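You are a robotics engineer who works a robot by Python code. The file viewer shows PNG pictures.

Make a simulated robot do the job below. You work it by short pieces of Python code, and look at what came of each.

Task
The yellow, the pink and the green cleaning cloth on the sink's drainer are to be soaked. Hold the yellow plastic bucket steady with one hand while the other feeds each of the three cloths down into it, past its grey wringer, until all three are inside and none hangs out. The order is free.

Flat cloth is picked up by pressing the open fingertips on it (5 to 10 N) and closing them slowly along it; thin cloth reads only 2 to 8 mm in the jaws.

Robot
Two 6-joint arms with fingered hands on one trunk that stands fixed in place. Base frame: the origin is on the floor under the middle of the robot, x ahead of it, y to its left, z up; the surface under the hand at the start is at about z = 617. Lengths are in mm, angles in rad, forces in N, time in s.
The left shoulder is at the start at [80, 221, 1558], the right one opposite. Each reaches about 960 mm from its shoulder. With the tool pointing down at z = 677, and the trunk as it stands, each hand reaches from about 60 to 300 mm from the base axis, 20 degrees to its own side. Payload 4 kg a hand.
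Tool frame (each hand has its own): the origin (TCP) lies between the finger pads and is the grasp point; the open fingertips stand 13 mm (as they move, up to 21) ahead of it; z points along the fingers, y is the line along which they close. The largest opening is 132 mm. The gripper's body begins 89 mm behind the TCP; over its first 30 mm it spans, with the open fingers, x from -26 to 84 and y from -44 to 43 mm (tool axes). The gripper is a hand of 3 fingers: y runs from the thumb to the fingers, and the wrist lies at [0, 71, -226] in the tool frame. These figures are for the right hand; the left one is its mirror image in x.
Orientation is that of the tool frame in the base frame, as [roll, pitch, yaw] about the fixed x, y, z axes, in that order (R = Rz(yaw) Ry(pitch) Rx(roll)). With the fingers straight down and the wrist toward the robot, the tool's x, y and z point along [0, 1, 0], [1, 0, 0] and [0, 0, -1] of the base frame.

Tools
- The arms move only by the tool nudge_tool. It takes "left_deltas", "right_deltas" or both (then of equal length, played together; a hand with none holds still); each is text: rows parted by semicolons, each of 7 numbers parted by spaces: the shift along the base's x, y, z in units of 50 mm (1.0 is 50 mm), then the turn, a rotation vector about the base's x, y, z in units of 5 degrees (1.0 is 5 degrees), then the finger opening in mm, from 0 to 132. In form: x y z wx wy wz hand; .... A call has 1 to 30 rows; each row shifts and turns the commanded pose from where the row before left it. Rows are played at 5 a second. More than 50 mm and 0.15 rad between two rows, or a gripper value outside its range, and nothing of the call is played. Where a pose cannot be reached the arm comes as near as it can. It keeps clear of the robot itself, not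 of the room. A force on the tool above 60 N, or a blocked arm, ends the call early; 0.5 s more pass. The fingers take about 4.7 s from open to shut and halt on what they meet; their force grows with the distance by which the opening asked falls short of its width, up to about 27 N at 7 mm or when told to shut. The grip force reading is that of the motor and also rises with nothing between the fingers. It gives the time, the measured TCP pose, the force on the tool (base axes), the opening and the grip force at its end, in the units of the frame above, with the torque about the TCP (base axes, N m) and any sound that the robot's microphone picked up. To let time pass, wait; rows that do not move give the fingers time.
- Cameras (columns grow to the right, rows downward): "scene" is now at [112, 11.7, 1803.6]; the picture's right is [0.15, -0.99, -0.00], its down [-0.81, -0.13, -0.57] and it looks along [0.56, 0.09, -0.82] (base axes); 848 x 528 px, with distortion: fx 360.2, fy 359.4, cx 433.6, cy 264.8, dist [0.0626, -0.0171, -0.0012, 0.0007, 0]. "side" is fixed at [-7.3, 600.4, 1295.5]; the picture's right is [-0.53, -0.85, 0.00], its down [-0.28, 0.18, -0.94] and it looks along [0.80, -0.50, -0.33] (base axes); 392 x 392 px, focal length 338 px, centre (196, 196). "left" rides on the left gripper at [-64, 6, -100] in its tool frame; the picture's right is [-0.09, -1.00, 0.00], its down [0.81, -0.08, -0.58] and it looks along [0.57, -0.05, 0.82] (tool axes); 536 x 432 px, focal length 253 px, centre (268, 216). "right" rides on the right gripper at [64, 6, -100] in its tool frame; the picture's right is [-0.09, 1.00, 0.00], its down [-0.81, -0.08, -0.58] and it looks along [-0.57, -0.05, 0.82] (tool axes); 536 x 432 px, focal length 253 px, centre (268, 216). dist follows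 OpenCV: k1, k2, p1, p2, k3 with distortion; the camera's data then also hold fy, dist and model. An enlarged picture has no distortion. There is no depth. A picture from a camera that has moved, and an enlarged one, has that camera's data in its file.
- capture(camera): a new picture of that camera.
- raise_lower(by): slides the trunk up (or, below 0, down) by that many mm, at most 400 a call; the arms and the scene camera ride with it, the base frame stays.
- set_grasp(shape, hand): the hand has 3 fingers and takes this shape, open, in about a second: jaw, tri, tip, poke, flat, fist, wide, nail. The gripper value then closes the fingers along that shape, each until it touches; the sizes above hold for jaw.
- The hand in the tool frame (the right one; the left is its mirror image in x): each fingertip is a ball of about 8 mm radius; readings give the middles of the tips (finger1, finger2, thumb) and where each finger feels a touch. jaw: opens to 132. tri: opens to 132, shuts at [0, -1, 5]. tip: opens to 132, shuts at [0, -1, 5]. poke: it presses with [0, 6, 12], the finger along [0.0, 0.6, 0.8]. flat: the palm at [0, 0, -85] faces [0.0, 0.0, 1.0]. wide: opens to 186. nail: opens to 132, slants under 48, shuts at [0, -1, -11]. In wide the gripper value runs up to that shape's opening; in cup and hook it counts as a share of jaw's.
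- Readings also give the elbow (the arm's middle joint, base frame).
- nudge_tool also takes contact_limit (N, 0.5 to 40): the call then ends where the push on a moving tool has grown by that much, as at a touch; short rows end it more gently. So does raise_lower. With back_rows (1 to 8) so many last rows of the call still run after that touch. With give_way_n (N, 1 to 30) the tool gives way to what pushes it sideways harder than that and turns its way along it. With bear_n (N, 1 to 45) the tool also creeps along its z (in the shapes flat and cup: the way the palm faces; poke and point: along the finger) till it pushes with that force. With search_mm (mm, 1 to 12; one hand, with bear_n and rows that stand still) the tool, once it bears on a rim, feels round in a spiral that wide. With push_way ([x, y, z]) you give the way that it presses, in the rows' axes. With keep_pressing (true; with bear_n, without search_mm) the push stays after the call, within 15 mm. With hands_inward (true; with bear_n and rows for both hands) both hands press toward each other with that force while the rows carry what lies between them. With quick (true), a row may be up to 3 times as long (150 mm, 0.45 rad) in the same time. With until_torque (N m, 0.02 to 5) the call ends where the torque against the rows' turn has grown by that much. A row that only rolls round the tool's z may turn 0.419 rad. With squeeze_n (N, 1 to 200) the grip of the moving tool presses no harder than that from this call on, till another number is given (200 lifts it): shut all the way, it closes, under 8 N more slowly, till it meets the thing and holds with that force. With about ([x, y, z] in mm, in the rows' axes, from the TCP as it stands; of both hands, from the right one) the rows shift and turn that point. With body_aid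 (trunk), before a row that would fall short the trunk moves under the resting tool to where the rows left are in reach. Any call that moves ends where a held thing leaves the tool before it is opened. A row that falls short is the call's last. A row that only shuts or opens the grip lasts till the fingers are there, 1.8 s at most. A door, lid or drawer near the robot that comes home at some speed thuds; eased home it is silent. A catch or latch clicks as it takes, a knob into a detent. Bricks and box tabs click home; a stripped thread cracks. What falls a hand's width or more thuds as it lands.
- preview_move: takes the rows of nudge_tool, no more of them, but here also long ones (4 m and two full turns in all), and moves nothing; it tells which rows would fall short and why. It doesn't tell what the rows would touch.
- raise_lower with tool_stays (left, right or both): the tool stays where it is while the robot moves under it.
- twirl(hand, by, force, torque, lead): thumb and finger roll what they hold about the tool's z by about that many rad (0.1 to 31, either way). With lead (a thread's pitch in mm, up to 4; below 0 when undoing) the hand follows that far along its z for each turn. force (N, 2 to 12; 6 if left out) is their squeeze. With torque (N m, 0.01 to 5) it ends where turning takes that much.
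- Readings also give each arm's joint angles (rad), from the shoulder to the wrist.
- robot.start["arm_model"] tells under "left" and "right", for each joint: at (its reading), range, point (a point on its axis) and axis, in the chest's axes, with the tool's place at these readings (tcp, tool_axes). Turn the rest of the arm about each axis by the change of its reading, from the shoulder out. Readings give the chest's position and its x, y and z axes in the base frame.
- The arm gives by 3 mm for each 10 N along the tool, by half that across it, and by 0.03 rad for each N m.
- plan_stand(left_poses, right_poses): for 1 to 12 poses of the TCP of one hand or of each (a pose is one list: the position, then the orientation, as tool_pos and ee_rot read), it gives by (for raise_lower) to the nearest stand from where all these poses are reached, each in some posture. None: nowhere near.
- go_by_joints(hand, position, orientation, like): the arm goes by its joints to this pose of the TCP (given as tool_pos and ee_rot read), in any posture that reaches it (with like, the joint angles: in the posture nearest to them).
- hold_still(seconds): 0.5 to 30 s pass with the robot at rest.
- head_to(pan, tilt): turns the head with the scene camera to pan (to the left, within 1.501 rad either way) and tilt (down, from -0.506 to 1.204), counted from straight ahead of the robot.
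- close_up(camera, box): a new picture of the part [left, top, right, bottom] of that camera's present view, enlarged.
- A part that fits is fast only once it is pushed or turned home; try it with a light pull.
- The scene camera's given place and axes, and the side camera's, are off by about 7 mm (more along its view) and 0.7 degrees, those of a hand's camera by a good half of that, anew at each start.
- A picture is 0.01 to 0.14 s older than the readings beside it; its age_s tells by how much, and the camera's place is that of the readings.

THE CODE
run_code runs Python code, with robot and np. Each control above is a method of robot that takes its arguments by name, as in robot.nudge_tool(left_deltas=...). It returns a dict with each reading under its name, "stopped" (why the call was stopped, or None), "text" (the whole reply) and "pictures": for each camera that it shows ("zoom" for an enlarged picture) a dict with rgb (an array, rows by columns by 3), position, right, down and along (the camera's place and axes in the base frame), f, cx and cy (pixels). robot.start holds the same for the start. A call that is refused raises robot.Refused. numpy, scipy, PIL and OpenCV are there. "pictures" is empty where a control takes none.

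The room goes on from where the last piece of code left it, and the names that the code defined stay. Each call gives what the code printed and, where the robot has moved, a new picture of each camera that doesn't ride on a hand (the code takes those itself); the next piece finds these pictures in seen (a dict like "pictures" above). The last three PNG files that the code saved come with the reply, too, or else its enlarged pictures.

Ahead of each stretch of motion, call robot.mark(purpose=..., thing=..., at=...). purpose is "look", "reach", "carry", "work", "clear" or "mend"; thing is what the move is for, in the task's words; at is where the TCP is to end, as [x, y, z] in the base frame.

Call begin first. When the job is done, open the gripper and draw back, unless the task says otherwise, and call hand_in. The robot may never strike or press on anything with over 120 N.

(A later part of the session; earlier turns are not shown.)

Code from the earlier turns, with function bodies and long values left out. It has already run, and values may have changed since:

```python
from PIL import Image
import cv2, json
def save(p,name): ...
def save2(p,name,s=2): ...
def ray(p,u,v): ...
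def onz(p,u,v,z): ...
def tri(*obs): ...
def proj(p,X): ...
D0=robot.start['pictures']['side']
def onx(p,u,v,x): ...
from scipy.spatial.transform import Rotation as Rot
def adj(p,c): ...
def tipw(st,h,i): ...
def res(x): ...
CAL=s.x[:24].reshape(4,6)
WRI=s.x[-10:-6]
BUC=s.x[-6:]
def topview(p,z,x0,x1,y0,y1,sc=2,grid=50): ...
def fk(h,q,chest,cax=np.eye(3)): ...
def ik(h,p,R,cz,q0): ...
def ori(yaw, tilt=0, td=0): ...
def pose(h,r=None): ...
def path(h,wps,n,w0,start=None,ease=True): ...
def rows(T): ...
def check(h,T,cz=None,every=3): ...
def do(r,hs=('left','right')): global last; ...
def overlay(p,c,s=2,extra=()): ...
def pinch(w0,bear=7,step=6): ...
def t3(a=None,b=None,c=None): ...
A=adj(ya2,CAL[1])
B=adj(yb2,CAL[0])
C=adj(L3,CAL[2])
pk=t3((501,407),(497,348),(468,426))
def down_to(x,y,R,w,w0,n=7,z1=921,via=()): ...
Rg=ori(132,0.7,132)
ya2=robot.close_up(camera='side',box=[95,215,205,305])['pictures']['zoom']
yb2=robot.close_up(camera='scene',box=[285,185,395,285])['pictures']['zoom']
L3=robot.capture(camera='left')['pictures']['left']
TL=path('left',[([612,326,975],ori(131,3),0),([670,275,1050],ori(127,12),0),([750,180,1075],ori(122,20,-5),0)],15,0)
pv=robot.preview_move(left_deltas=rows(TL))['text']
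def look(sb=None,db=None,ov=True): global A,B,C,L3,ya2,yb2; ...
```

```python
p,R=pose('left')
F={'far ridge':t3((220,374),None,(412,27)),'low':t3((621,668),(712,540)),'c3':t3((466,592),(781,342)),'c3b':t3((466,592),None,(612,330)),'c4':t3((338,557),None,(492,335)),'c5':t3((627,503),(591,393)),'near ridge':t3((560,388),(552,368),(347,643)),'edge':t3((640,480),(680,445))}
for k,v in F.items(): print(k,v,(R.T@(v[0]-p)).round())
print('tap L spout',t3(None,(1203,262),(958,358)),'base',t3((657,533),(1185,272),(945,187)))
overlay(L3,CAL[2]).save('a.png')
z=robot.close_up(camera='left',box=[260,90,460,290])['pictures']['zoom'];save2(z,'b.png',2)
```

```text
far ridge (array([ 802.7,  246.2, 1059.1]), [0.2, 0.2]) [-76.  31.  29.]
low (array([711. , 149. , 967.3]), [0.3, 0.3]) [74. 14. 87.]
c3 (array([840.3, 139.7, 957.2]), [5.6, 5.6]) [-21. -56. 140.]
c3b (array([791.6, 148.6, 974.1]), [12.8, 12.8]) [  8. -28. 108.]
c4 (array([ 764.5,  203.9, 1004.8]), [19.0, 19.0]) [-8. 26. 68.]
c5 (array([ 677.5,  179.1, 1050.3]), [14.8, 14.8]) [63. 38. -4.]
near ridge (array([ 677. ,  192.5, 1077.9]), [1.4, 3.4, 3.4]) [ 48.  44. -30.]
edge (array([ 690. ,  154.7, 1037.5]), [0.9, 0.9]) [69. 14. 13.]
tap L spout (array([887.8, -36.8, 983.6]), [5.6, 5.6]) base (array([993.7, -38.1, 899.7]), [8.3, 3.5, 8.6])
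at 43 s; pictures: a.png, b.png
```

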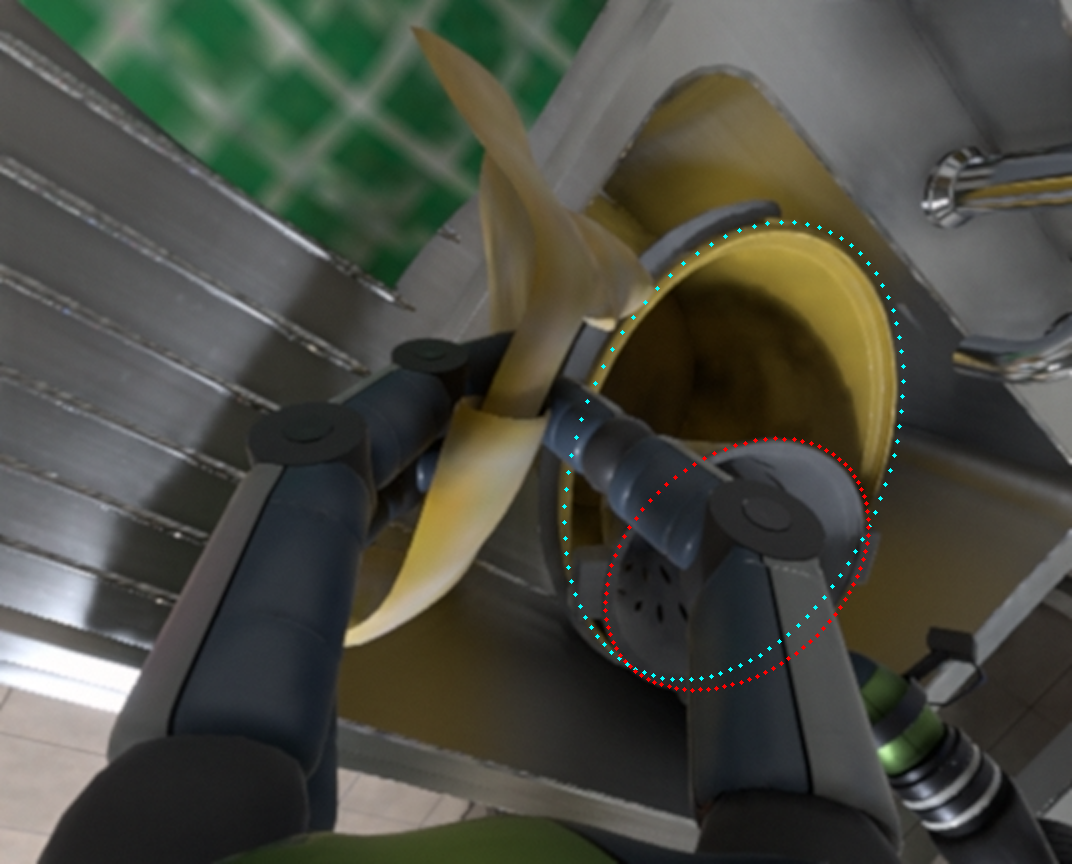

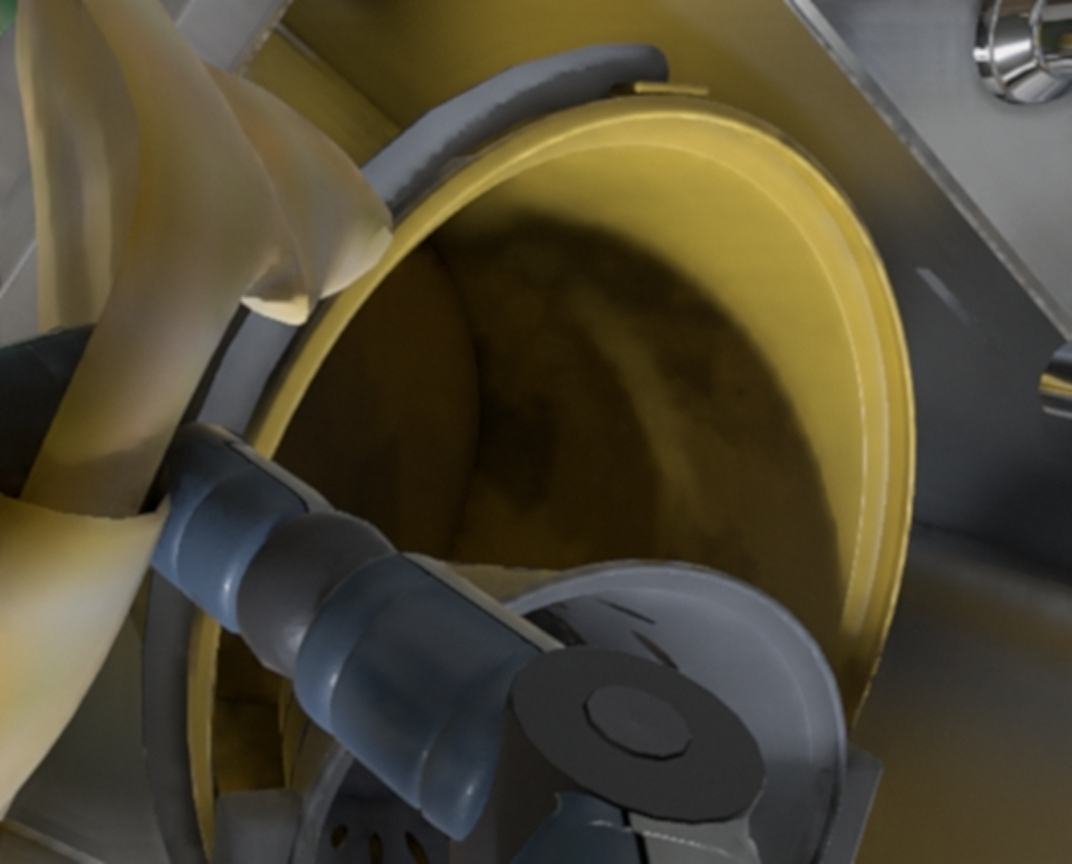

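```python
def seg(a,b,r,n=5,r2=None): return [(*(np.array(a)+(np.array(b)-np.array(a))*t),r+((r2 or r)-r)*t) for t in np.linspace(0,1,n)]
def handmodel(w):
    S=[];k=35+.27*w;t=8.5+w/2
    for x in (-12,12): S+=seg((x,32,-90),(x,k,-45),11)+seg((x,k,-45),(x,(k+t)/2+3,-12),10)+seg((x,(k+t)/2+3,-12),(x,t,5),9,3)
    S+=seg((0,-25,-90),(0,-k,-45),12)+seg((0,-k,-45),(0,-t,4),11,6,9)
    S+=[(0,-8,-110,30),(0,15,-115,32),(-70,6,-108,21),(-50,6,-130,12),(33,10,-105,18)]+seg((0,20,-150),(0,71,-226),32,5,52)
    return np.array(S,float)
tt=np.radians(np.arange(0,360,2));c_,s_=np.cos(BUC[5]),np.sin(BUC[5])
def ell(da,z,r):
    a,b=(BUC[3]-da)*np.cos(tt),(BUC[4]-da)*np.sin(tt)
    return np.c_[BUC[0]+a*c_-b*s_,BUC[1]+a*s_+b*c_,np.full(len(tt),z),np.full(len(tt),r)]
def circ(R_,z,r): return np.c_[WRI[0]+R_*np.cos(tt),WRI[1]+R_*np.sin(tt),np.full(len(tt),z),np.full(len(tt),r)]
OBS={'rim':np.r_[ell(6,880,6),ell(12,865,4),ell(15,845,4),ell(18,825,4)],'wringer':np.r_[circ(108,903,5),circ(98,885,4),circ(92,865,4),circ(85,845,4)],
 'tap':np.array(seg((889,-38,990),(889,-38,1012),13)+seg((889,-38,1012),(905,-38,1032),13)+seg((905,-38,1032),(960,-38,1047),13,8)+seg((1000,-38,900),(1000,-38,1080),21,12)+[(1000,-38,1090,42)])}
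def clear(p,R,w):
    H=handmodel(w);X=H[:,:3]@R.T+p
    return {k:round(float((np.linalg.norm(X[:,None]-O[None,:,:3],axis=2)-H[:,3:4]-O[None,:,3]).min())) for k,O in OBS.items()}
INR=ell(10,883,0)[:,:2].astype(np.float32)
def margin(xy): return min(cv2.pointPolygonTest(INR,(float(xy[0]),float(xy[1])),True),np.hypot(xy[0]-WRI[0],xy[1]-WRI[1])-WRI[3])
rel=np.array([(55,66,-13),(-37,-31,-105),(55,-35,-100),(30,40,-70),(-71,12,6),(-58,-25,-34),(-65,0,-25)],float)
def search(rel,yaw0,yaws,tilts,z,w=42):
  for yaw in yaws:
    for tilt in tilts:
        Rr=ori(yaw,tilt,-10);Q=Rot.from_euler('z',yaw-yaw0,degrees=True).apply(rel);best=None
        for x in range(790,870,4):
            for y in range(-30,50,4):
                m=min(margin(q[:2]+[x,y]) for q in Q)
                if best is None or m>best[0]:
                    c=clear(np.array([x,y,z]),Rr,w);m2=min(m,min(c.values())-3)
                    if best is None or m2>best[0]: best=(round(float(m2),1),round(float(m),1),x,y,c)
        q,e,P=ik('left',np.array([best[2],best[3],z],float),Rr,1325,[-.2,.9,0,.6,.8,-1,1.3])
        print(yaw,tilt,best,q.round(2),round(e,1))
search(rel,122,(60,70,80,90),(22,28),880)
```

```text
60 22 (-2.0, -0.1, 842, 10, {'rim': 13, 'wringer': 1, 'tap': 4}) [-0.19  1.15  0.    0.21  0.68 -1.23  0.92] 27.6
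60 28 (-4.1, -4.1, 846, 10, {'rim': 12, 'wringer': -1, 'tap': 13}) [-0.19  1.14  0.    0.21  0.7  -1.17  0.85] 17.2
70 22 (-1.0, 1.2, 834, 14, {'rim': 10, 'wringer': 2, 'tap': 19}) [-0.18  1.15  0.    0.21  0.74 -1.17  1.03] 15.3
70 28 (-2.5, -2.5, 838, 14, {'rim': 10, 'wringer': 1, 'tap': 26}) [-0.18  1.13  0.    0.21  0.77 -1.12  0.96] 5.1
80 22 (0.8, 0.8, 826, 18, {'rim': 8, 'wringer': 4, 'tap': 35}) [-0.17  1.14  0.    0.21  0.8  -1.11  1.15] 2.6
80 28 (-1.0, -0.6, 830, 14, {'rim': 11, 'wringer': 2, 'tap': 39}) [-0.18  0.97  0.    0.53  0.78 -1.15  1.19] 0.0
90 22 (1.4, 1.4, 834, -6, {'rim': 30, 'wringer': 5, 'tap': 21}) [-0.21  1.13  0.    0.21  0.84 -0.98  1.28] 4.5
90 28 (0.0, 0.4, 822, 14, {'rim': 12, 'wringer': 3, 'tap': 53}) [-0.18  0.86  0.    0.73  0.78 -1.1   1.38] 0.0
at 43 s; pictures: none, as the robot has not moved
```

```python
for yaw in (90,100,110,120):
    best=max(((min(clear(np.array([x,y,850]),ori(yaw,25,-10),42).values()),x,y) for x in range(815,870,4) for y in range(-10,40,4)))
    q,e,P=ik('left',np.array([best[1],best[2],850.]),ori(yaw,25,-10),1325,[-.2,.9,0,.6,.8,-1,1.3]);print(yaw,best,q.round(2),round(e,1))
Q=Rot.from_euler('z',88-122,degrees=True).apply(rel);print([round(margin(q[:2]+[826,12])) for q in Q])
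TL=path('left',[([805,70,1060],ori(97,22,-8),0),([825,14,1015],ori(88,23,-10),0),([826,12,945],ori(88,23,-10),0)],17,0)
check('left',TL,every=4);print([min(clear(*t).values()) for t in TL])
pv=robot.preview_move(left_deltas=rows(TL))['text'];print(pv)
if pv.startswith('every row'):
    robot.mark(purpose='carry',thing='yellow cleaning cloth: feed it past the wringer',at=[835,15,860])
    r=do(robot.nudge_tool(left_deltas=rows(TL)),['left'])
    look()
```

```text
90 (13, 859, -6) [-0.21  1.08  0.    0.21  0.91 -0.86  1.15] 24.8
100 (14, 867, -10) [-0.22  1.08  0.    0.21  0.97 -0.74  1.24] 25.4
110 (13, 867, -6) [-0.22  1.07  0.    0.21  1.02 -0.65  1.34] 19.2
120 (13, 867, -2) [-0.22  1.06  0.    0.21  1.05 -0.55  1.46] 13.3
[0, 16, 41, 31, 15, 24, 28]
0 [ 748.  180. 1072.] [ 0.05  0.73  0.    1.57  0.63 -1.56  2.23] 0.0 elbow [ 357.  233. 1068.] wrist [ 636.  247. 1269.]
4 [ 773.  137. 1070.] [-0.01  0.81  0.    1.42  0.67 -1.56  2.07] 0.0 elbow [ 376.  216. 1090.] wrist [ 669.  211. 1270.]
8 [ 804.   73. 1061.] [-0.1   0.92  0.    1.17  0.69 -1.53  1.84] 0.0 elbow [ 399.  187. 1125.] wrist [ 712.  154. 1263.]
12 [ 825.   14. 1014.] [-0.18  1.    0.    0.88  0.7  -1.41  1.62] 0.0 elbow [ 409.  160. 1151.] wrist [ 741.  100. 1218.]
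16 [826.  12. 951.] [-0.18  0.97  0.    0.75  0.72 -1.29  1.52] 0.0 elbow [ 404.  160. 1141.] wrist [ 742.   98. 1155.]
17 [826.  12. 945.] [-0.18  0.97  0.    0.74  0.72 -1.27  1.51] 0.0 elbow [ 404.  160. 1141.] wrist [ 742.   98. 1149.]
[196, 193, 189, 183, 175, 169, 151, 134, 117, 99, 78, 61, 54, 53, 54, 55, 53, 49]
every row is in reach
left fingertips at the last pose, as now bent (base frame): [[841.0, 17.0, 944.0], [818.0, 28.0, 937.0], [829.0, 2.0, 942.0]]
t 46.9 stopped None chest [5.3, 0.8, 1324.6]
left tool_pos=[828.4, 11.0, 944.5] ee_rot=[-3.083, 0.395, 3.117] wrist_force=[-0.4, -0.7, -1.1] moment=[0.01, -0.04, 0.0] width=4.5 gripper_force=27.5 fingertips=[[-12.1, 6.9, 6.5], [12.1, 14.9, 2.8], [-0.5, -9.0, 2.4]] joint angles=[-0.185, 0.951, 0.0, 0.771, 0.723, -1.283, 1.518]
   right_touch : [[10.3, 8.0, 5.2], [-11.2, 7.5, 5.5], [-0.3, -16.1, 5.5]]
   left joints allow a turn about the tool's z of : [0.349, -1.222]
at 47 s; pictures: scene, side, a.png, b.png, c.png
```

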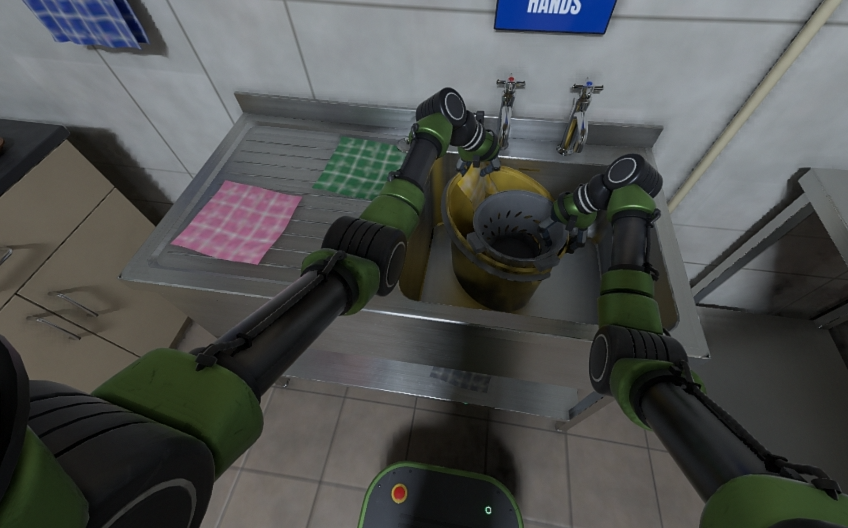

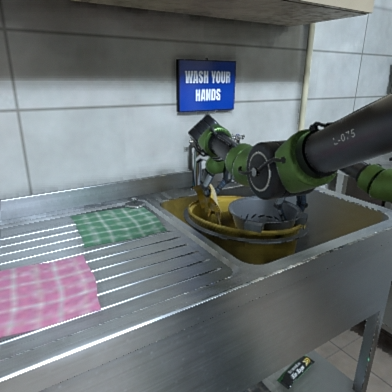

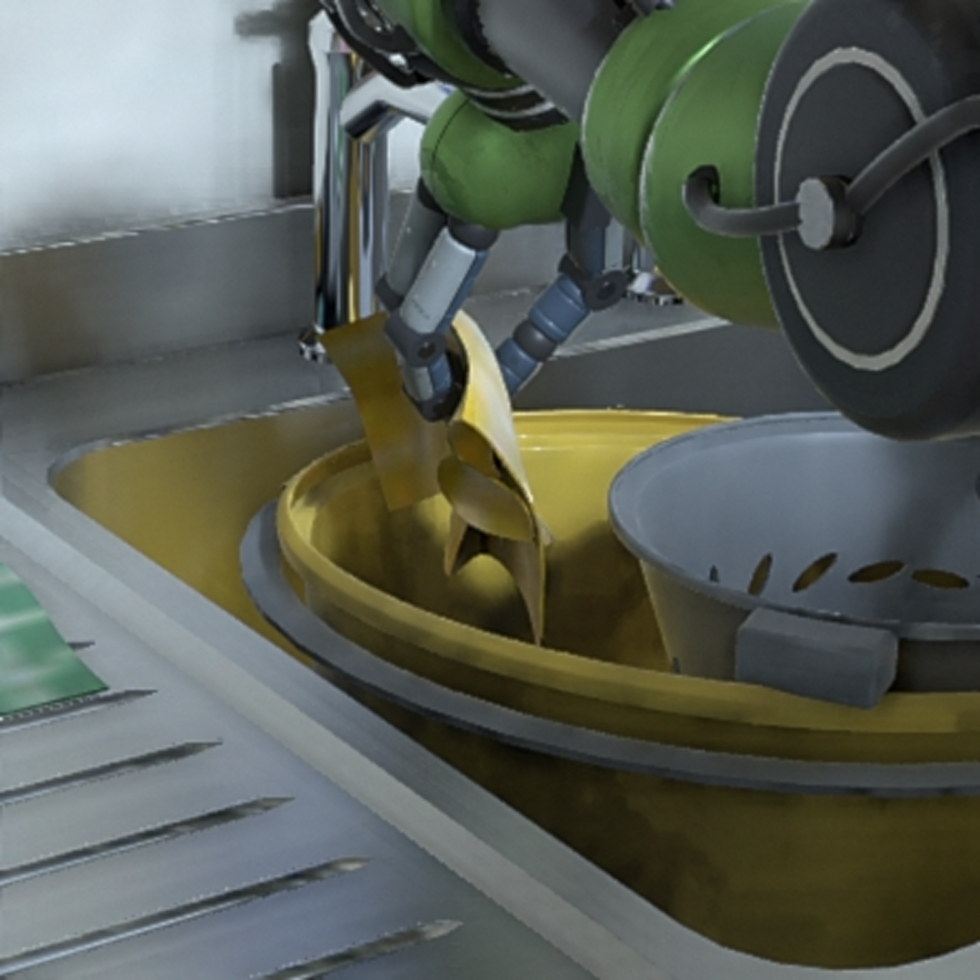

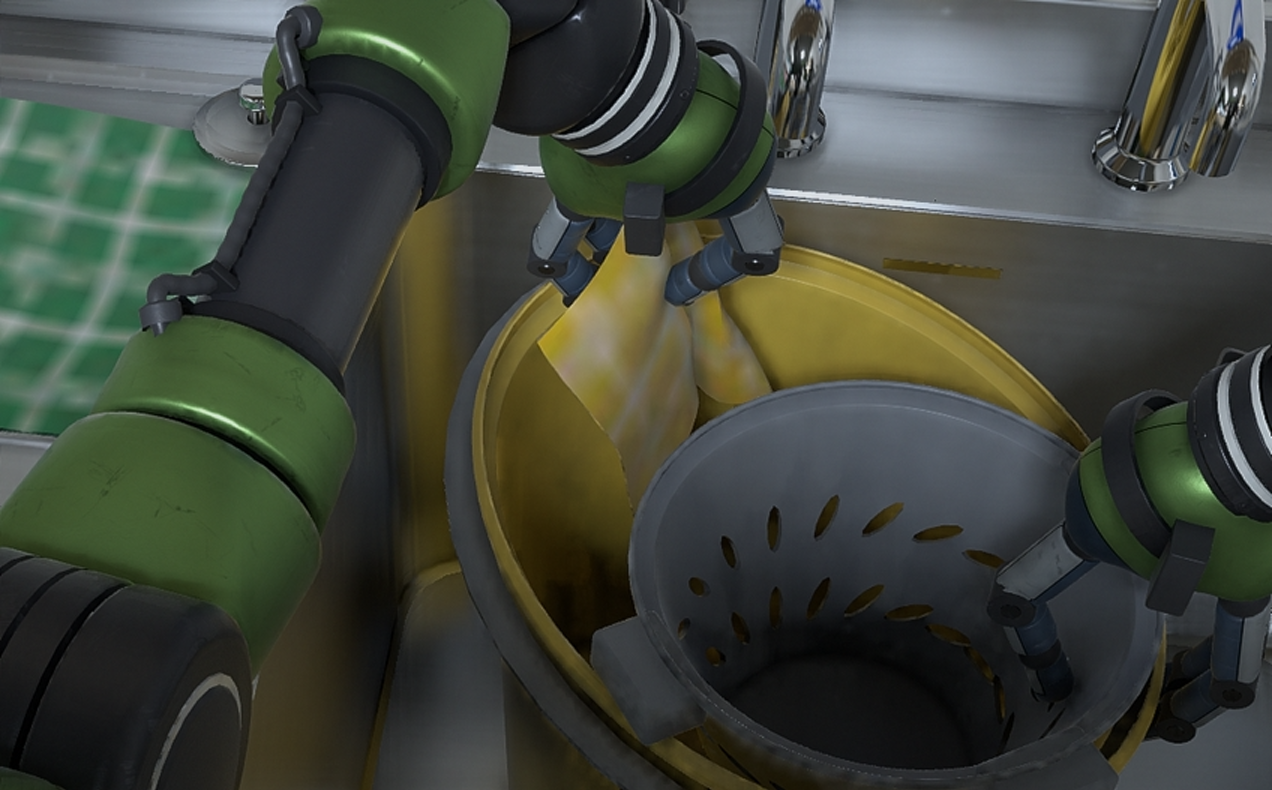

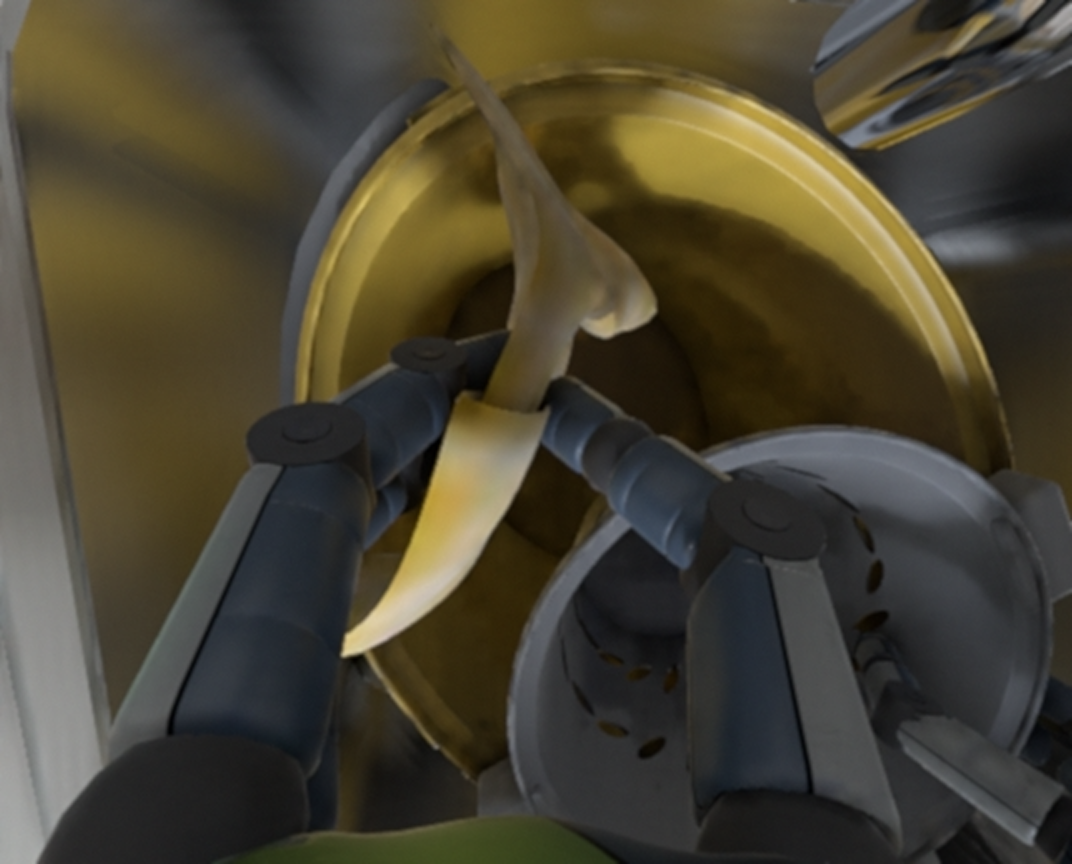

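```python
Rin=ori(88,23,-10)
for w in (5,30,36,42): print(w,clear(np.array([828,13,880]),Rin,w))
TL=path('left',[([828,13,880],Rin,0)],7,0)
pv=robot.preview_move(left_deltas=rows(TL))['text'];print(pv)
if pv.startswith('every row'):
    robot.mark(purpose='carry',thing='yellow cleaning cloth: feed it past the wringer',at=[828,13,880])
    r=do(robot.nudge_tool(left_deltas=rows(TL)),['left'])
    save2(robot.capture(camera='left')['pictures']['left'],'d.png')
    if r['stopped'] is None and np.linalg.norm(r['left_wrist_force'])<4:
        robot.mark(purpose='clear',thing='yellow cleaning cloth: let go in the bucket',at=[828,13,880])
        r=do(robot.nudge_tool(left_deltas='0 0 0 0 0 0 36'),['left'])
    look()
```

```text
5 {'rim': 26, 'wringer': 12, 'tap': 39}
30 {'rim': 18, 'wringer': 9, 'tap': 39}
36 {'rim': 16, 'wringer': 8, 'tap': 39}
42 {'rim': 13, 'wringer': 7, 'tap': 39}
every row is in reach
left fingertips at the last pose, as now bent (base frame): [[841.0, 19.0, 879.0], [818.0, 29.0, 872.0], [828.0, 4.0, 878.0]]
t 49.4 stopped None chest [5.3, 0.9, 1324.6]
left tool_pos=[825.5, 14.2, 881.9] ee_rot=[-3.083, 0.395, 3.117] wrist_force=[0.8, 0.0, -0.7] moment=[0.03, 0.0, 0.02] width=4.5 gripper_force=26.9 fingertips=[[-12.1, 6.9, 6.5], [12.1, 14.9, 2.8], [-0.5, -9.0, 2.4]] joint angles=[-0.182, 0.956, 0.0, 0.576, 0.771, -1.147, 1.379]
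   right_touch : [[10.0, 8.3, 5.3], [-10.7, 6.7, 4.9], [-0.2, -16.1, 6.1]]
   left joints allow a turn about the tool's z of : [0.175, -1.222]
t 50.5 stopped None chest [5.3, 0.8, 1324.6]
left tool_pos=[825.5, 14.1, 882.0] ee_rot=[-3.083, 0.395, 3.117] wrist_force=[-0.2, 0.2, 0.2] moment=[-0.01, -0.03, 0.01] width=37.3 gripper_force=0.0 fingertips=[[-11.5, 26.2, 4.0], [12.1, 26.6, 4.9], [-0.4, -28.0, 3.8]] joint angles=[-0.182, 0.956, 0.0, 0.576, 0.771, -1.147, 1.379]
   left_mean force : [0.23, 0.18, 0.05]
   right_mean force : [-0.72, 1.25, -0.33]
   right_touch : [[9.9, 7.6, 4.9], [-11.3, 7.9, 5.6], [-0.2, -15.5, 5.7]]
   left joints allow a turn about the tool's z of : [0.175, -1.222]
at 51 s; pictures: scene, side, a.png, b.png, c.png
```

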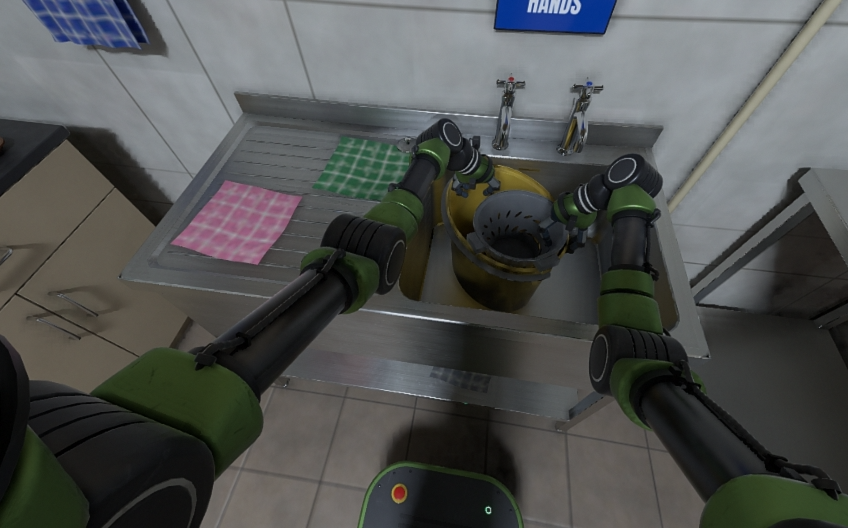

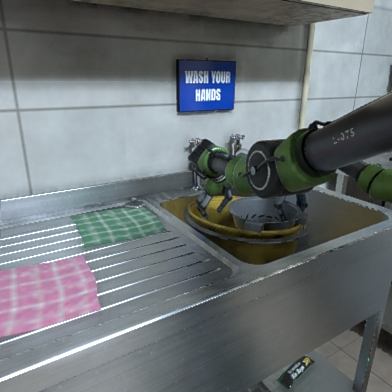

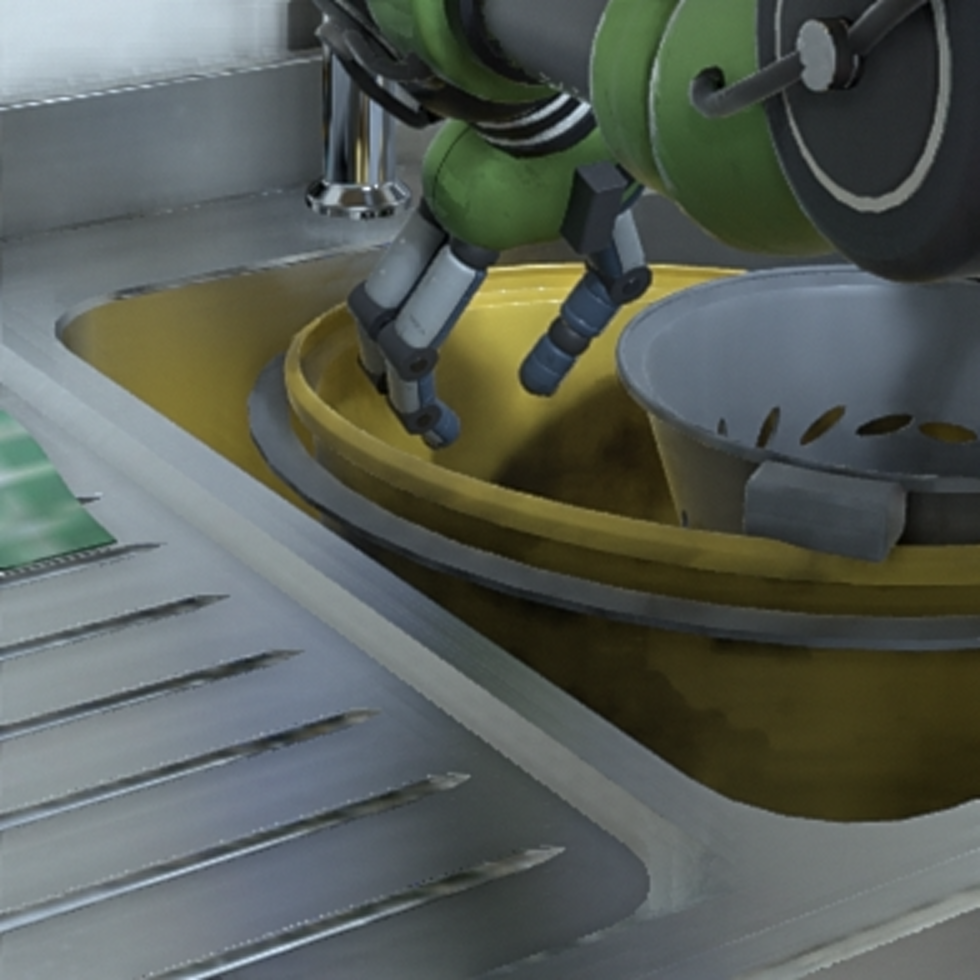

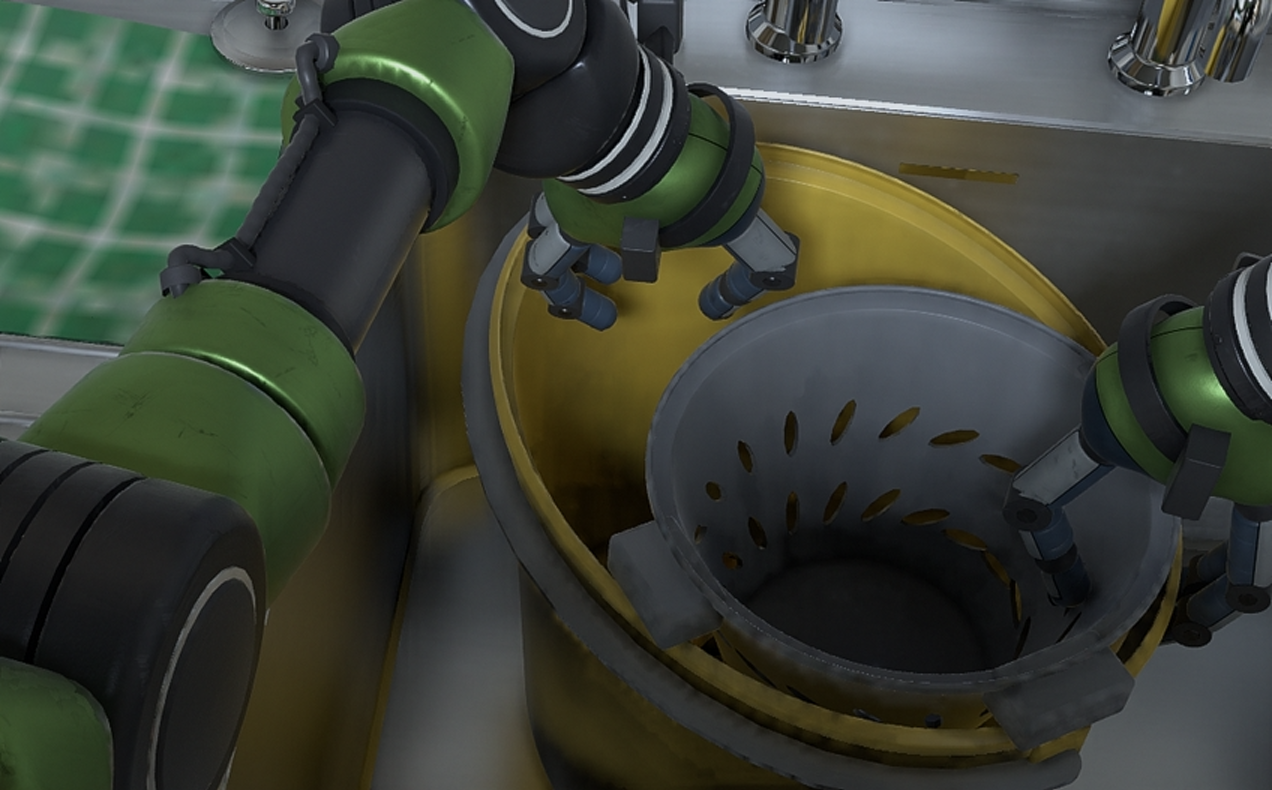

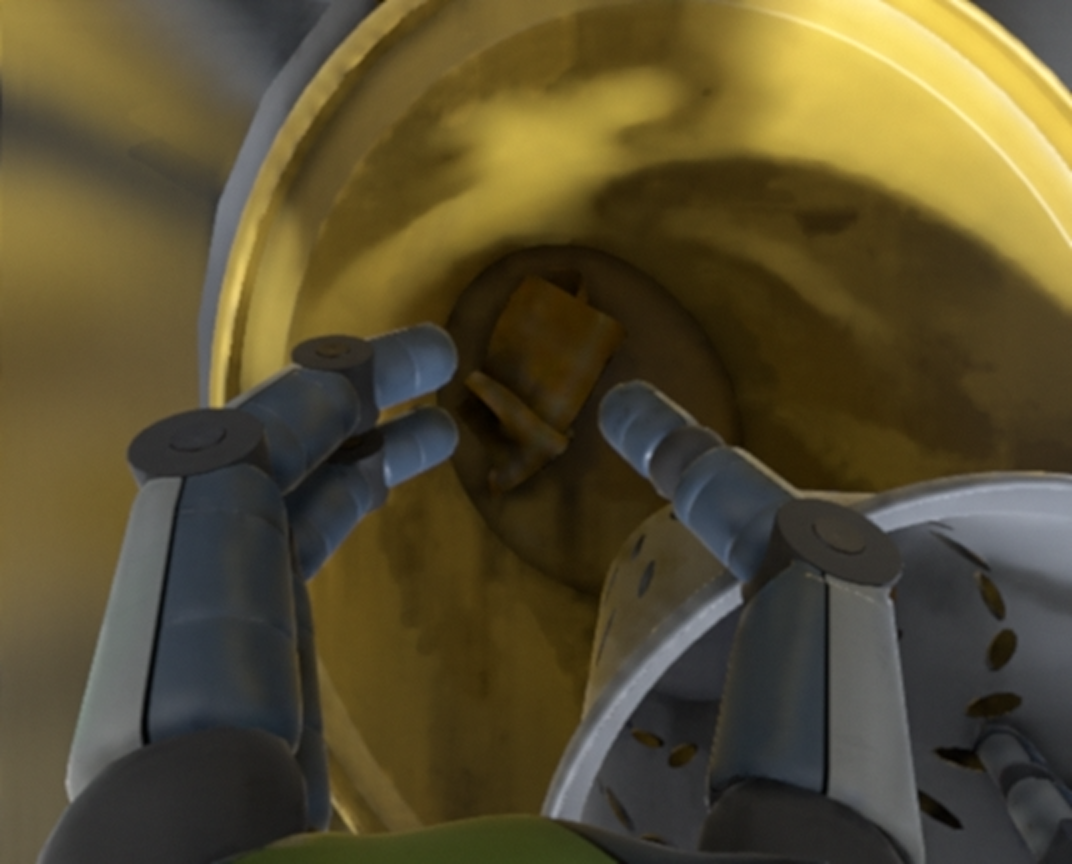

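```python
zp=robot.close_up(camera='scene',box=[160,120,430,290])['pictures']['zoom']
Image.fromarray(topview(adj(zp,CAL[0]),897,460,1020,170,730,1.8)).save('a.png')
def hang(row,tilt,diag=1,col=4,N=9,Lc=220,steps=260):
    h=Lc/(N-1);I,J=np.meshgrid(range(N),range(N),indexing='ij');rng=np.random.default_rng(0)
    d=np.abs(J-col);sg=np.sign(J-col)
    X=np.stack([(I-row)*h,sg*np.where(d>0,3+(d-1)*h,0),np.where(d==0,h,0)-13.],-1).reshape(-1,3)+rng.normal(0,.2,(N*N,3))
    X=Rot.from_rotvec([0,-np.radians(tilt),0]).apply(X)
    ID=np.arange(N*N).reshape(N,N);G=[]
    for k in (0,1):
        G+=[(ID[k:-1:2].ravel(),ID[k+1::2].ravel(),h,1),(ID[:,k:-1:2].ravel(),ID[:,k+1::2].ravel(),h,1)]
        G+=[(ID[k:-1:2,:-1].ravel(),ID[k+1::2,1:].ravel(),h*2**.5,.5)] if diag>0 else [(ID[k:-1:2,1:].ravel(),ID[k+1::2,:-1].ravel(),h*2**.5,.5)]
    w=np.ones(N*N);w[ID[row,col-1:col+2]]=0;V=np.zeros_like(X);dt=.0015
    for s in range(steps*6):
        V[:,2]-=9810*dt;V*=.985;P=X+V*dt*w[:,None]
        for _ in range(2):
          for a,b,l,k in G:
            D=P[b]-P[a];n=np.linalg.norm(D,axis=1);c=(k*(n-l)/n/np.maximum(w[a]+w[b],1))[:,None]*D
            P[a]+=c*w[a,None];P[b]-=c*w[b,None]
        V=(P-X)/dt;X=P
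    return X
for row,tilt,col in ((4,23,4),(5,23,4),(6,23,4),(7,23,4),(2,10,4),(1,10,4),(6,23,6),(6,23,5)):
    for dg in (1,-1):
        X=hang(row,tilt,dg,col);print(row,col,tilt,dg,X.min(0).round(),X.max(0).round())
```

```text
4 4 23 1 [ -70.  -49. -133.] [50. 45. 19.]
4 4 23 -1 [ -60.  -41. -133.] [53. 33. 13.]
5 4 23 1 [ -91.  -42. -152.] [62. 30. 23.]
5 4 23 -1 [ -65.  -48. -154.] [35. 71. 14.]
6 4 23 1 [ -97.  -55. -175.] [62. 52. 13.]
6 4 23 -1 [-100.  -56. -174.] [51. 56. 13.]
7 4 23 1 [-100.  -49. -198.] [35. 58. 13.]
7 4 23 -1 [-102.  -58. -198.] [37. 45. 13.]
2 4 10 1 [ -76.  -55. -169.] [67. 66. 16.]
2 4 10 -1 [ -42.  -93. -166.] [63. 58. 14.]
1 4 10 1 [ -90.  -27. -191.] [63. 62. 15.]
1 4 10 -1 [ -80.  -37. -192.] [55. 29. 18.]
6 6 23 1 [ -54.  -57. -212.] [47. 31. 13.]
6 6 23 -1 [-109.  -50. -214.] [49. 51. 13.]
6 5 23 1 [ -60.  -64. -191.] [52. 37. 13.]
6 5 23 -1 [ -77.  -43. -191.] [62. 72. 13.]
at 51 s; pictures: a.png
```

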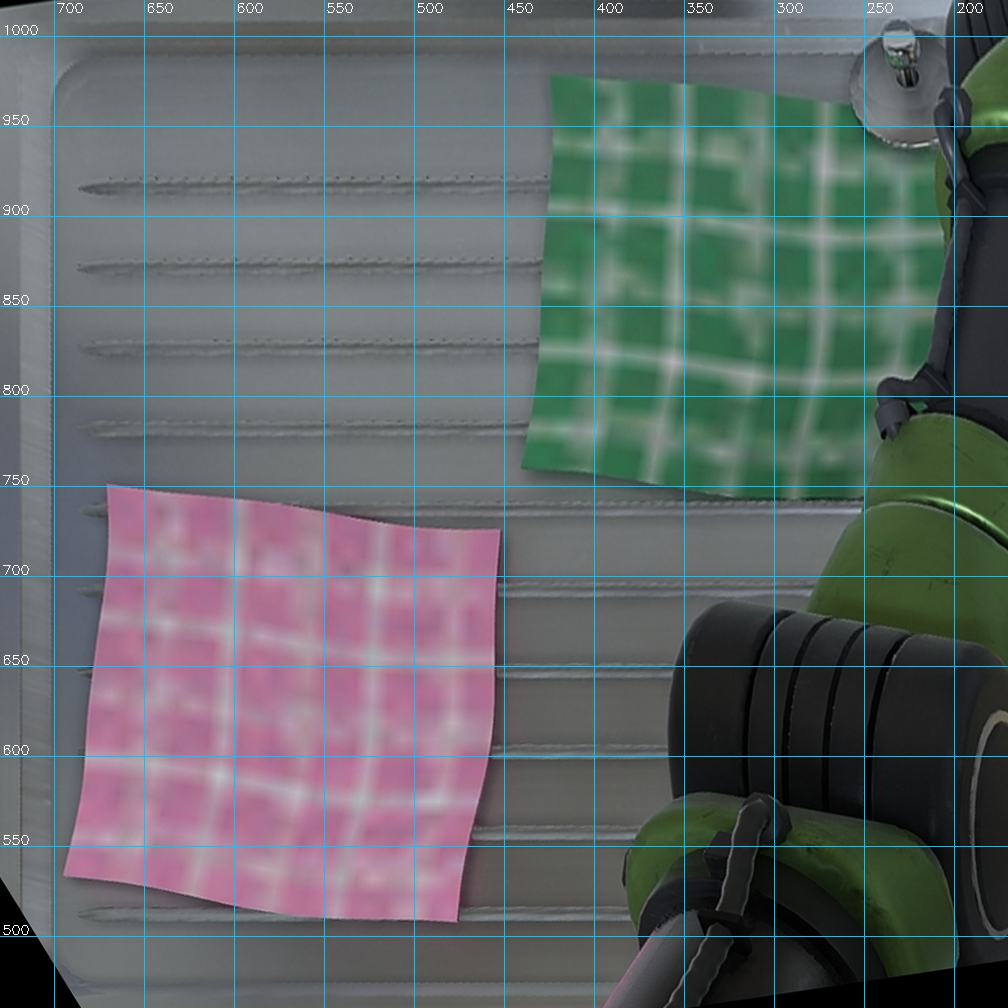

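```python
def gori(yaw,tilt=0,th=.8):
    # th: thumb side lowered a little; tilt: about the closing line
    return Rot.from_rotvec(-np.radians(tilt)*np.array([np.cos(np.radians(yaw)),np.sin(np.radians(yaw)),0])).as_matrix()@ori(yaw,th,yaw)
for yaw,t in ((86,0),(90,0),(90,2),(94,0),(94,2),(98,0)):
    for z in (908,922):
        q,e,P=ik('left',np.array([622,565,z],float),gori(yaw,t),1325,[.6,1,0,.6,.6,-1.9,1]);print(yaw,t,z,q.round(2),round(e,1))
Rg=gori(94,1)
TL=path('left',[([818,22,945],ori(89,22,-10),37),([770,160,985],ori(96,17,-5),50),([670,440,965],ori(101,6),56),([632,545,940],gori(98,2),56),([622,565,920],Rg,56)],24,37)
check('left',TL,every=2);print([min(clear(*t).values()) for t in TL[:9]])
pv=robot.preview_move(left_deltas=rows(TL))['text'];print(pv)
if pv.startswith('every row'):
    robot.mark(purpose='reach',thing='pink cleaning cloth',at=[622,565,909])
    r=do(robot.nudge_tool(left_deltas=rows(TL)),['left'])
    look()
```

```text
86 0 908 [ 0.65  1.05  0.    0.53  0.55 -2.01  0.98] 0.8
86 0 922 [ 0.65  1.1   0.    0.47  0.55 -2.01  0.99] 5.3
90 0 908 [ 0.65  1.02  0.    0.6   0.59 -2.    1.07] 0.0
90 0 922 [ 0.65  1.05  0.    0.56  0.59 -2.01  1.07] 4.5
90 2 908 [ 0.66  0.98  0.    0.66  0.61 -2.01  1.06] 1.2
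90 2 922 [ 0.66  1.03  0.    0.61  0.61 -2.01  1.07] 6.9
94 0 908 [ 0.65  0.99  0.    0.65  0.61 -1.99  1.14] 0.0
94 0 922 [ 0.65  1.    0.    0.66  0.62 -2.01  1.16] 2.2
94 2 908 [ 0.66  0.95  0.    0.73  0.63 -1.99  1.14] 0.0
94 2 922 [ 0.66  0.97  0.    0.72  0.64 -2.01  1.16] 3.6
98 0 908 [ 0.66  0.97  0.    0.7   0.64 -1.97  1.21] 0.0
98 0 922 [ 0.66  0.97  0.    0.74  0.65 -2.    1.24] 0.0
0 [826.  14. 882.] [-0.18  1.    0.    0.49  0.78 -1.12  1.35] 0.0 elbow [ 410.  160. 1152.] wrist [ 742.  100. 1086.]
2 [824.  15. 910.] [-0.18  0.96  0.    0.65  0.75 -1.21  1.44] 0.0 elbow [ 403.  162. 1138.] wrist [ 741.  101. 1114.]
4 [815.  27. 951.] [-0.16  0.92  0.    0.85  0.71 -1.34  1.57] 0.0 elbow [ 396.  167. 1126.] wrist [ 735.  111. 1157.]
6 [797.  79. 974.] [-0.09  0.85  0.    1.06  0.71 -1.48  1.68] 0.0 elbow [ 385.  191. 1104.] wrist [ 719.  159. 1182.]
8 [774. 149. 985.] [ 0.01  0.8   0.    1.21  0.72 -1.61  1.73] 0.0 elbow [ 374.  222. 1087.] wrist [ 700.  225. 1196.]
10 [753. 207. 984.] [ 0.1   0.77  0.    1.27  0.75 -1.7   1.74] 0.0 elbow [ 365.  249. 1078.] wrist [ 686.  282. 1198.]
12 [732. 266. 981.] [ 0.2   0.75  0.    1.3   0.78 -1.79  1.72] 0.0 elbow [ 357.  276. 1074.] wrist [ 672.  339. 1198.]
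14 [711. 326. 977.] [ 0.3   0.75  0.    1.29  0.79 -1.86  1.69] 0.0 elbow [ 350.  303. 1074.] wrist [ 658.  397. 1196.]
16 [690. 385. 971.] [ 0.39  0.77  0.    1.25  0.8  -1.93  1.64] 0.0 elbow [ 345.  330. 1079.] wrist [ 645.  455. 1193.]
18 [669. 443. 965.] [ 0.49  0.8   0.    1.17  0.79 -1.98  1.57] 0.0 elbow [ 341.  358. 1089.] wrist [ 632.  513. 1188.]
20 [648. 503. 954.] [ 0.57  0.87  0.    1.02  0.75 -2.01  1.44] 4.0 elbow [ 340.  388. 1108.] wrist [ 623.  571. 1178.]
21 [638. 532. 946.] [ 0.61  0.91  0.    0.91  0.71 -2.01  1.36] 5.7 elbow [ 341.  403. 1122.] wrist [ 620.  599. 1169.]
22 [630. 550. 937.] [ 0.64  0.94  0.    0.82  0.68 -2.01  1.28] 5.1 elbow [ 341.  414. 1133.] wrist [ 617.  617. 1161.]
23 [625. 560. 926.] [ 0.65  0.97  0.    0.74  0.65 -2.01  1.2 ] 3.6 elbow [ 343.  420. 1142.] wrist [ 616.  628. 1151.]
24 [622. 565. 920.] [ 0.66  0.98  0.    0.7   0.63 -2.01  1.16] 2.3 elbow [ 343.  423. 1145.] wrist [ 615.  633. 1146.]
[8, 12, 22, 33, 47, 59, 72, 84, 93]
left hand would fall short: row 20 (row 20: joint 5 at its end (1 is at the shoulder); short by 20.0 mm and 0.017 rad; the last pose is in reach with the trunk moved by 50.0 mm; with body_aid the robot looks for a place from which the rows are in reach)
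left fingertips at the last pose, as now bent (base frame): [[634.0, 591.0, 915.0], [610.0, 590.0, 914.0], [626.0, 538.0, 915.0]]
at 51 s; pictures: scene, side
```

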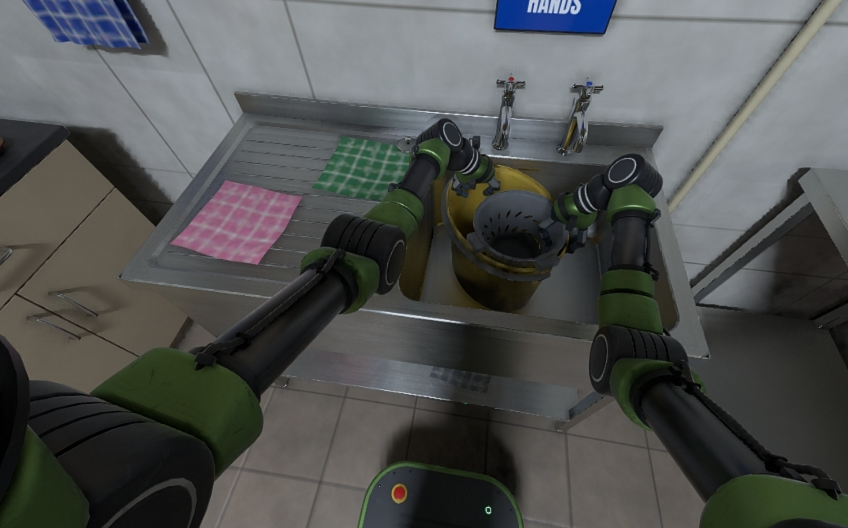

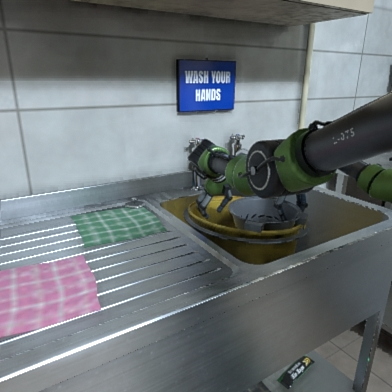

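```python
Rg=gori(94,1)
TL=path('left',[([818,22,945],ori(89,22,-10),37),([785,160,980],ori(94,17,-5),50),([700,430,960],ori(97,7),56),([652,535,938],gori(96,2.5),56),([632,564,919],Rg,56)],24,37)
check('left',TL,every=2);print([min(clear(*t).values()) for t in TL[:9]])
check('left',[(np.array([632,564,907.]),Rg,0)])
pv=robot.preview_move(left_deltas=rows(TL))['text'];print(pv)
if pv.startswith('every row'):
    robot.mark(purpose='reach',thing='pink cleaning cloth',at=[632,564,909])
    r=do(robot.nudge_tool(left_deltas=rows(TL)),['left'])
    look()
```

```text
0 [826.  14. 882.] [-0.18  1.    0.    0.49  0.78 -1.12  1.35] 0.0 elbow [ 410.  160. 1152.] wrist [ 742.  100. 1086.]
2 [823.  15. 910.] [-0.18  0.96  0.    0.65  0.75 -1.21  1.45] 0.0 elbow [ 403.  162. 1138.] wrist [ 741.  101. 1114.]
4 [816.  27. 951.] [-0.16  0.92  0.    0.84  0.71 -1.33  1.57] 0.0 elbow [ 397.  167. 1126.] wrist [ 735.  111. 1156.]
6 [803.  80. 971.] [-0.09  0.88  0.    1.    0.71 -1.47  1.64] 0.0 elbow [ 390.  191. 1111.] wrist [ 726.  161. 1179.]
8 [787. 152. 980.] [ 0.01  0.84  0.    1.11  0.73 -1.59  1.67] 0.0 elbow [ 384.  224. 1101.] wrist [ 716.  228. 1192.]
10 [771. 211. 979.] [ 0.1   0.83  0.    1.15  0.75 -1.68  1.66] 0.0 elbow [ 379.  251. 1095.] wrist [ 707.  286. 1194.]
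12 [754. 271. 976.] [ 0.2   0.82  0.    1.15  0.77 -1.76  1.63] 0.0 elbow [ 373.  279. 1094.] wrist [ 696.  344. 1193.]
14 [735. 330. 971.] [ 0.29  0.83  0.    1.13  0.78 -1.83  1.58] 0.0 elbow [ 368.  307. 1096.] wrist [ 685.  402. 1191.]
16 [715. 389. 965.] [ 0.38  0.85  0.    1.08  0.78 -1.89  1.52] 0.0 elbow [ 363.  335. 1103.] wrist [ 673.  460. 1186.]
18 [693. 447. 958.] [ 0.47  0.89  0.    0.99  0.76 -1.94  1.45] 0.0 elbow [ 359.  363. 1115.] wrist [ 660.  516. 1181.]
20 [669. 504. 947.] [ 0.55  0.94  0.    0.87  0.71 -1.98  1.34] 0.0 elbow [ 355.  391. 1131.] wrist [ 645.  571. 1173.]
22 [644. 548. 931.] [ 0.62  0.99  0.    0.73  0.66 -1.99  1.22] 0.0 elbow [ 350.  414. 1147.] wrist [ 630.  614. 1158.]
24 [632. 564. 919.] [ 0.65  1.01  0.    0.64  0.62 -1.98  1.15] 0.0 elbow [ 349.  424. 1156.] wrist [ 623.  631. 1146.]
[8, 12, 21, 33, 46, 57, 70, 80, 89]
0 [632. 564. 907.] [ 0.65  1.02  0.    0.6   0.62 -1.95  1.12] 0.0 elbow [ 349.  424. 1157.] wrist [ 623.  631. 1134.]
every row is in reach
left fingertips at the last pose, as now bent (base frame): [[644.0, 590.0, 913.0], [620.0, 589.0, 913.0], [635.0, 537.0, 913.0]]
t 56.8 stopped None chest [5.0, 0.5, 1324.3]
left tool_pos=[635.1, 562.8, 916.7] ee_rot=[3.13, 0.023, -3.067] wrist_force=[-0.3, 0.4, -0.6] moment=[-0.03, 0.01, 0.01] width=55.6 gripper_force=0.0 fingertips=[[-12.4, 34.8, 4.2], [12.4, 35.7, 4.9], [-0.4, -37.2, 2.8]] joint angles=[0.649, 0.984, 0.0, 0.689, 0.637, -1.988, 1.159]
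   right_touch : [[10.4, 8.2, 5.0], [-11.0, 6.7, 4.7], [0.3, -16.1, 6.1]]
   left joints allow a turn about the tool's z of : [0.349, -1.92]
at 57 s; pictures: scene, side, a.png, b.png, c.png
```

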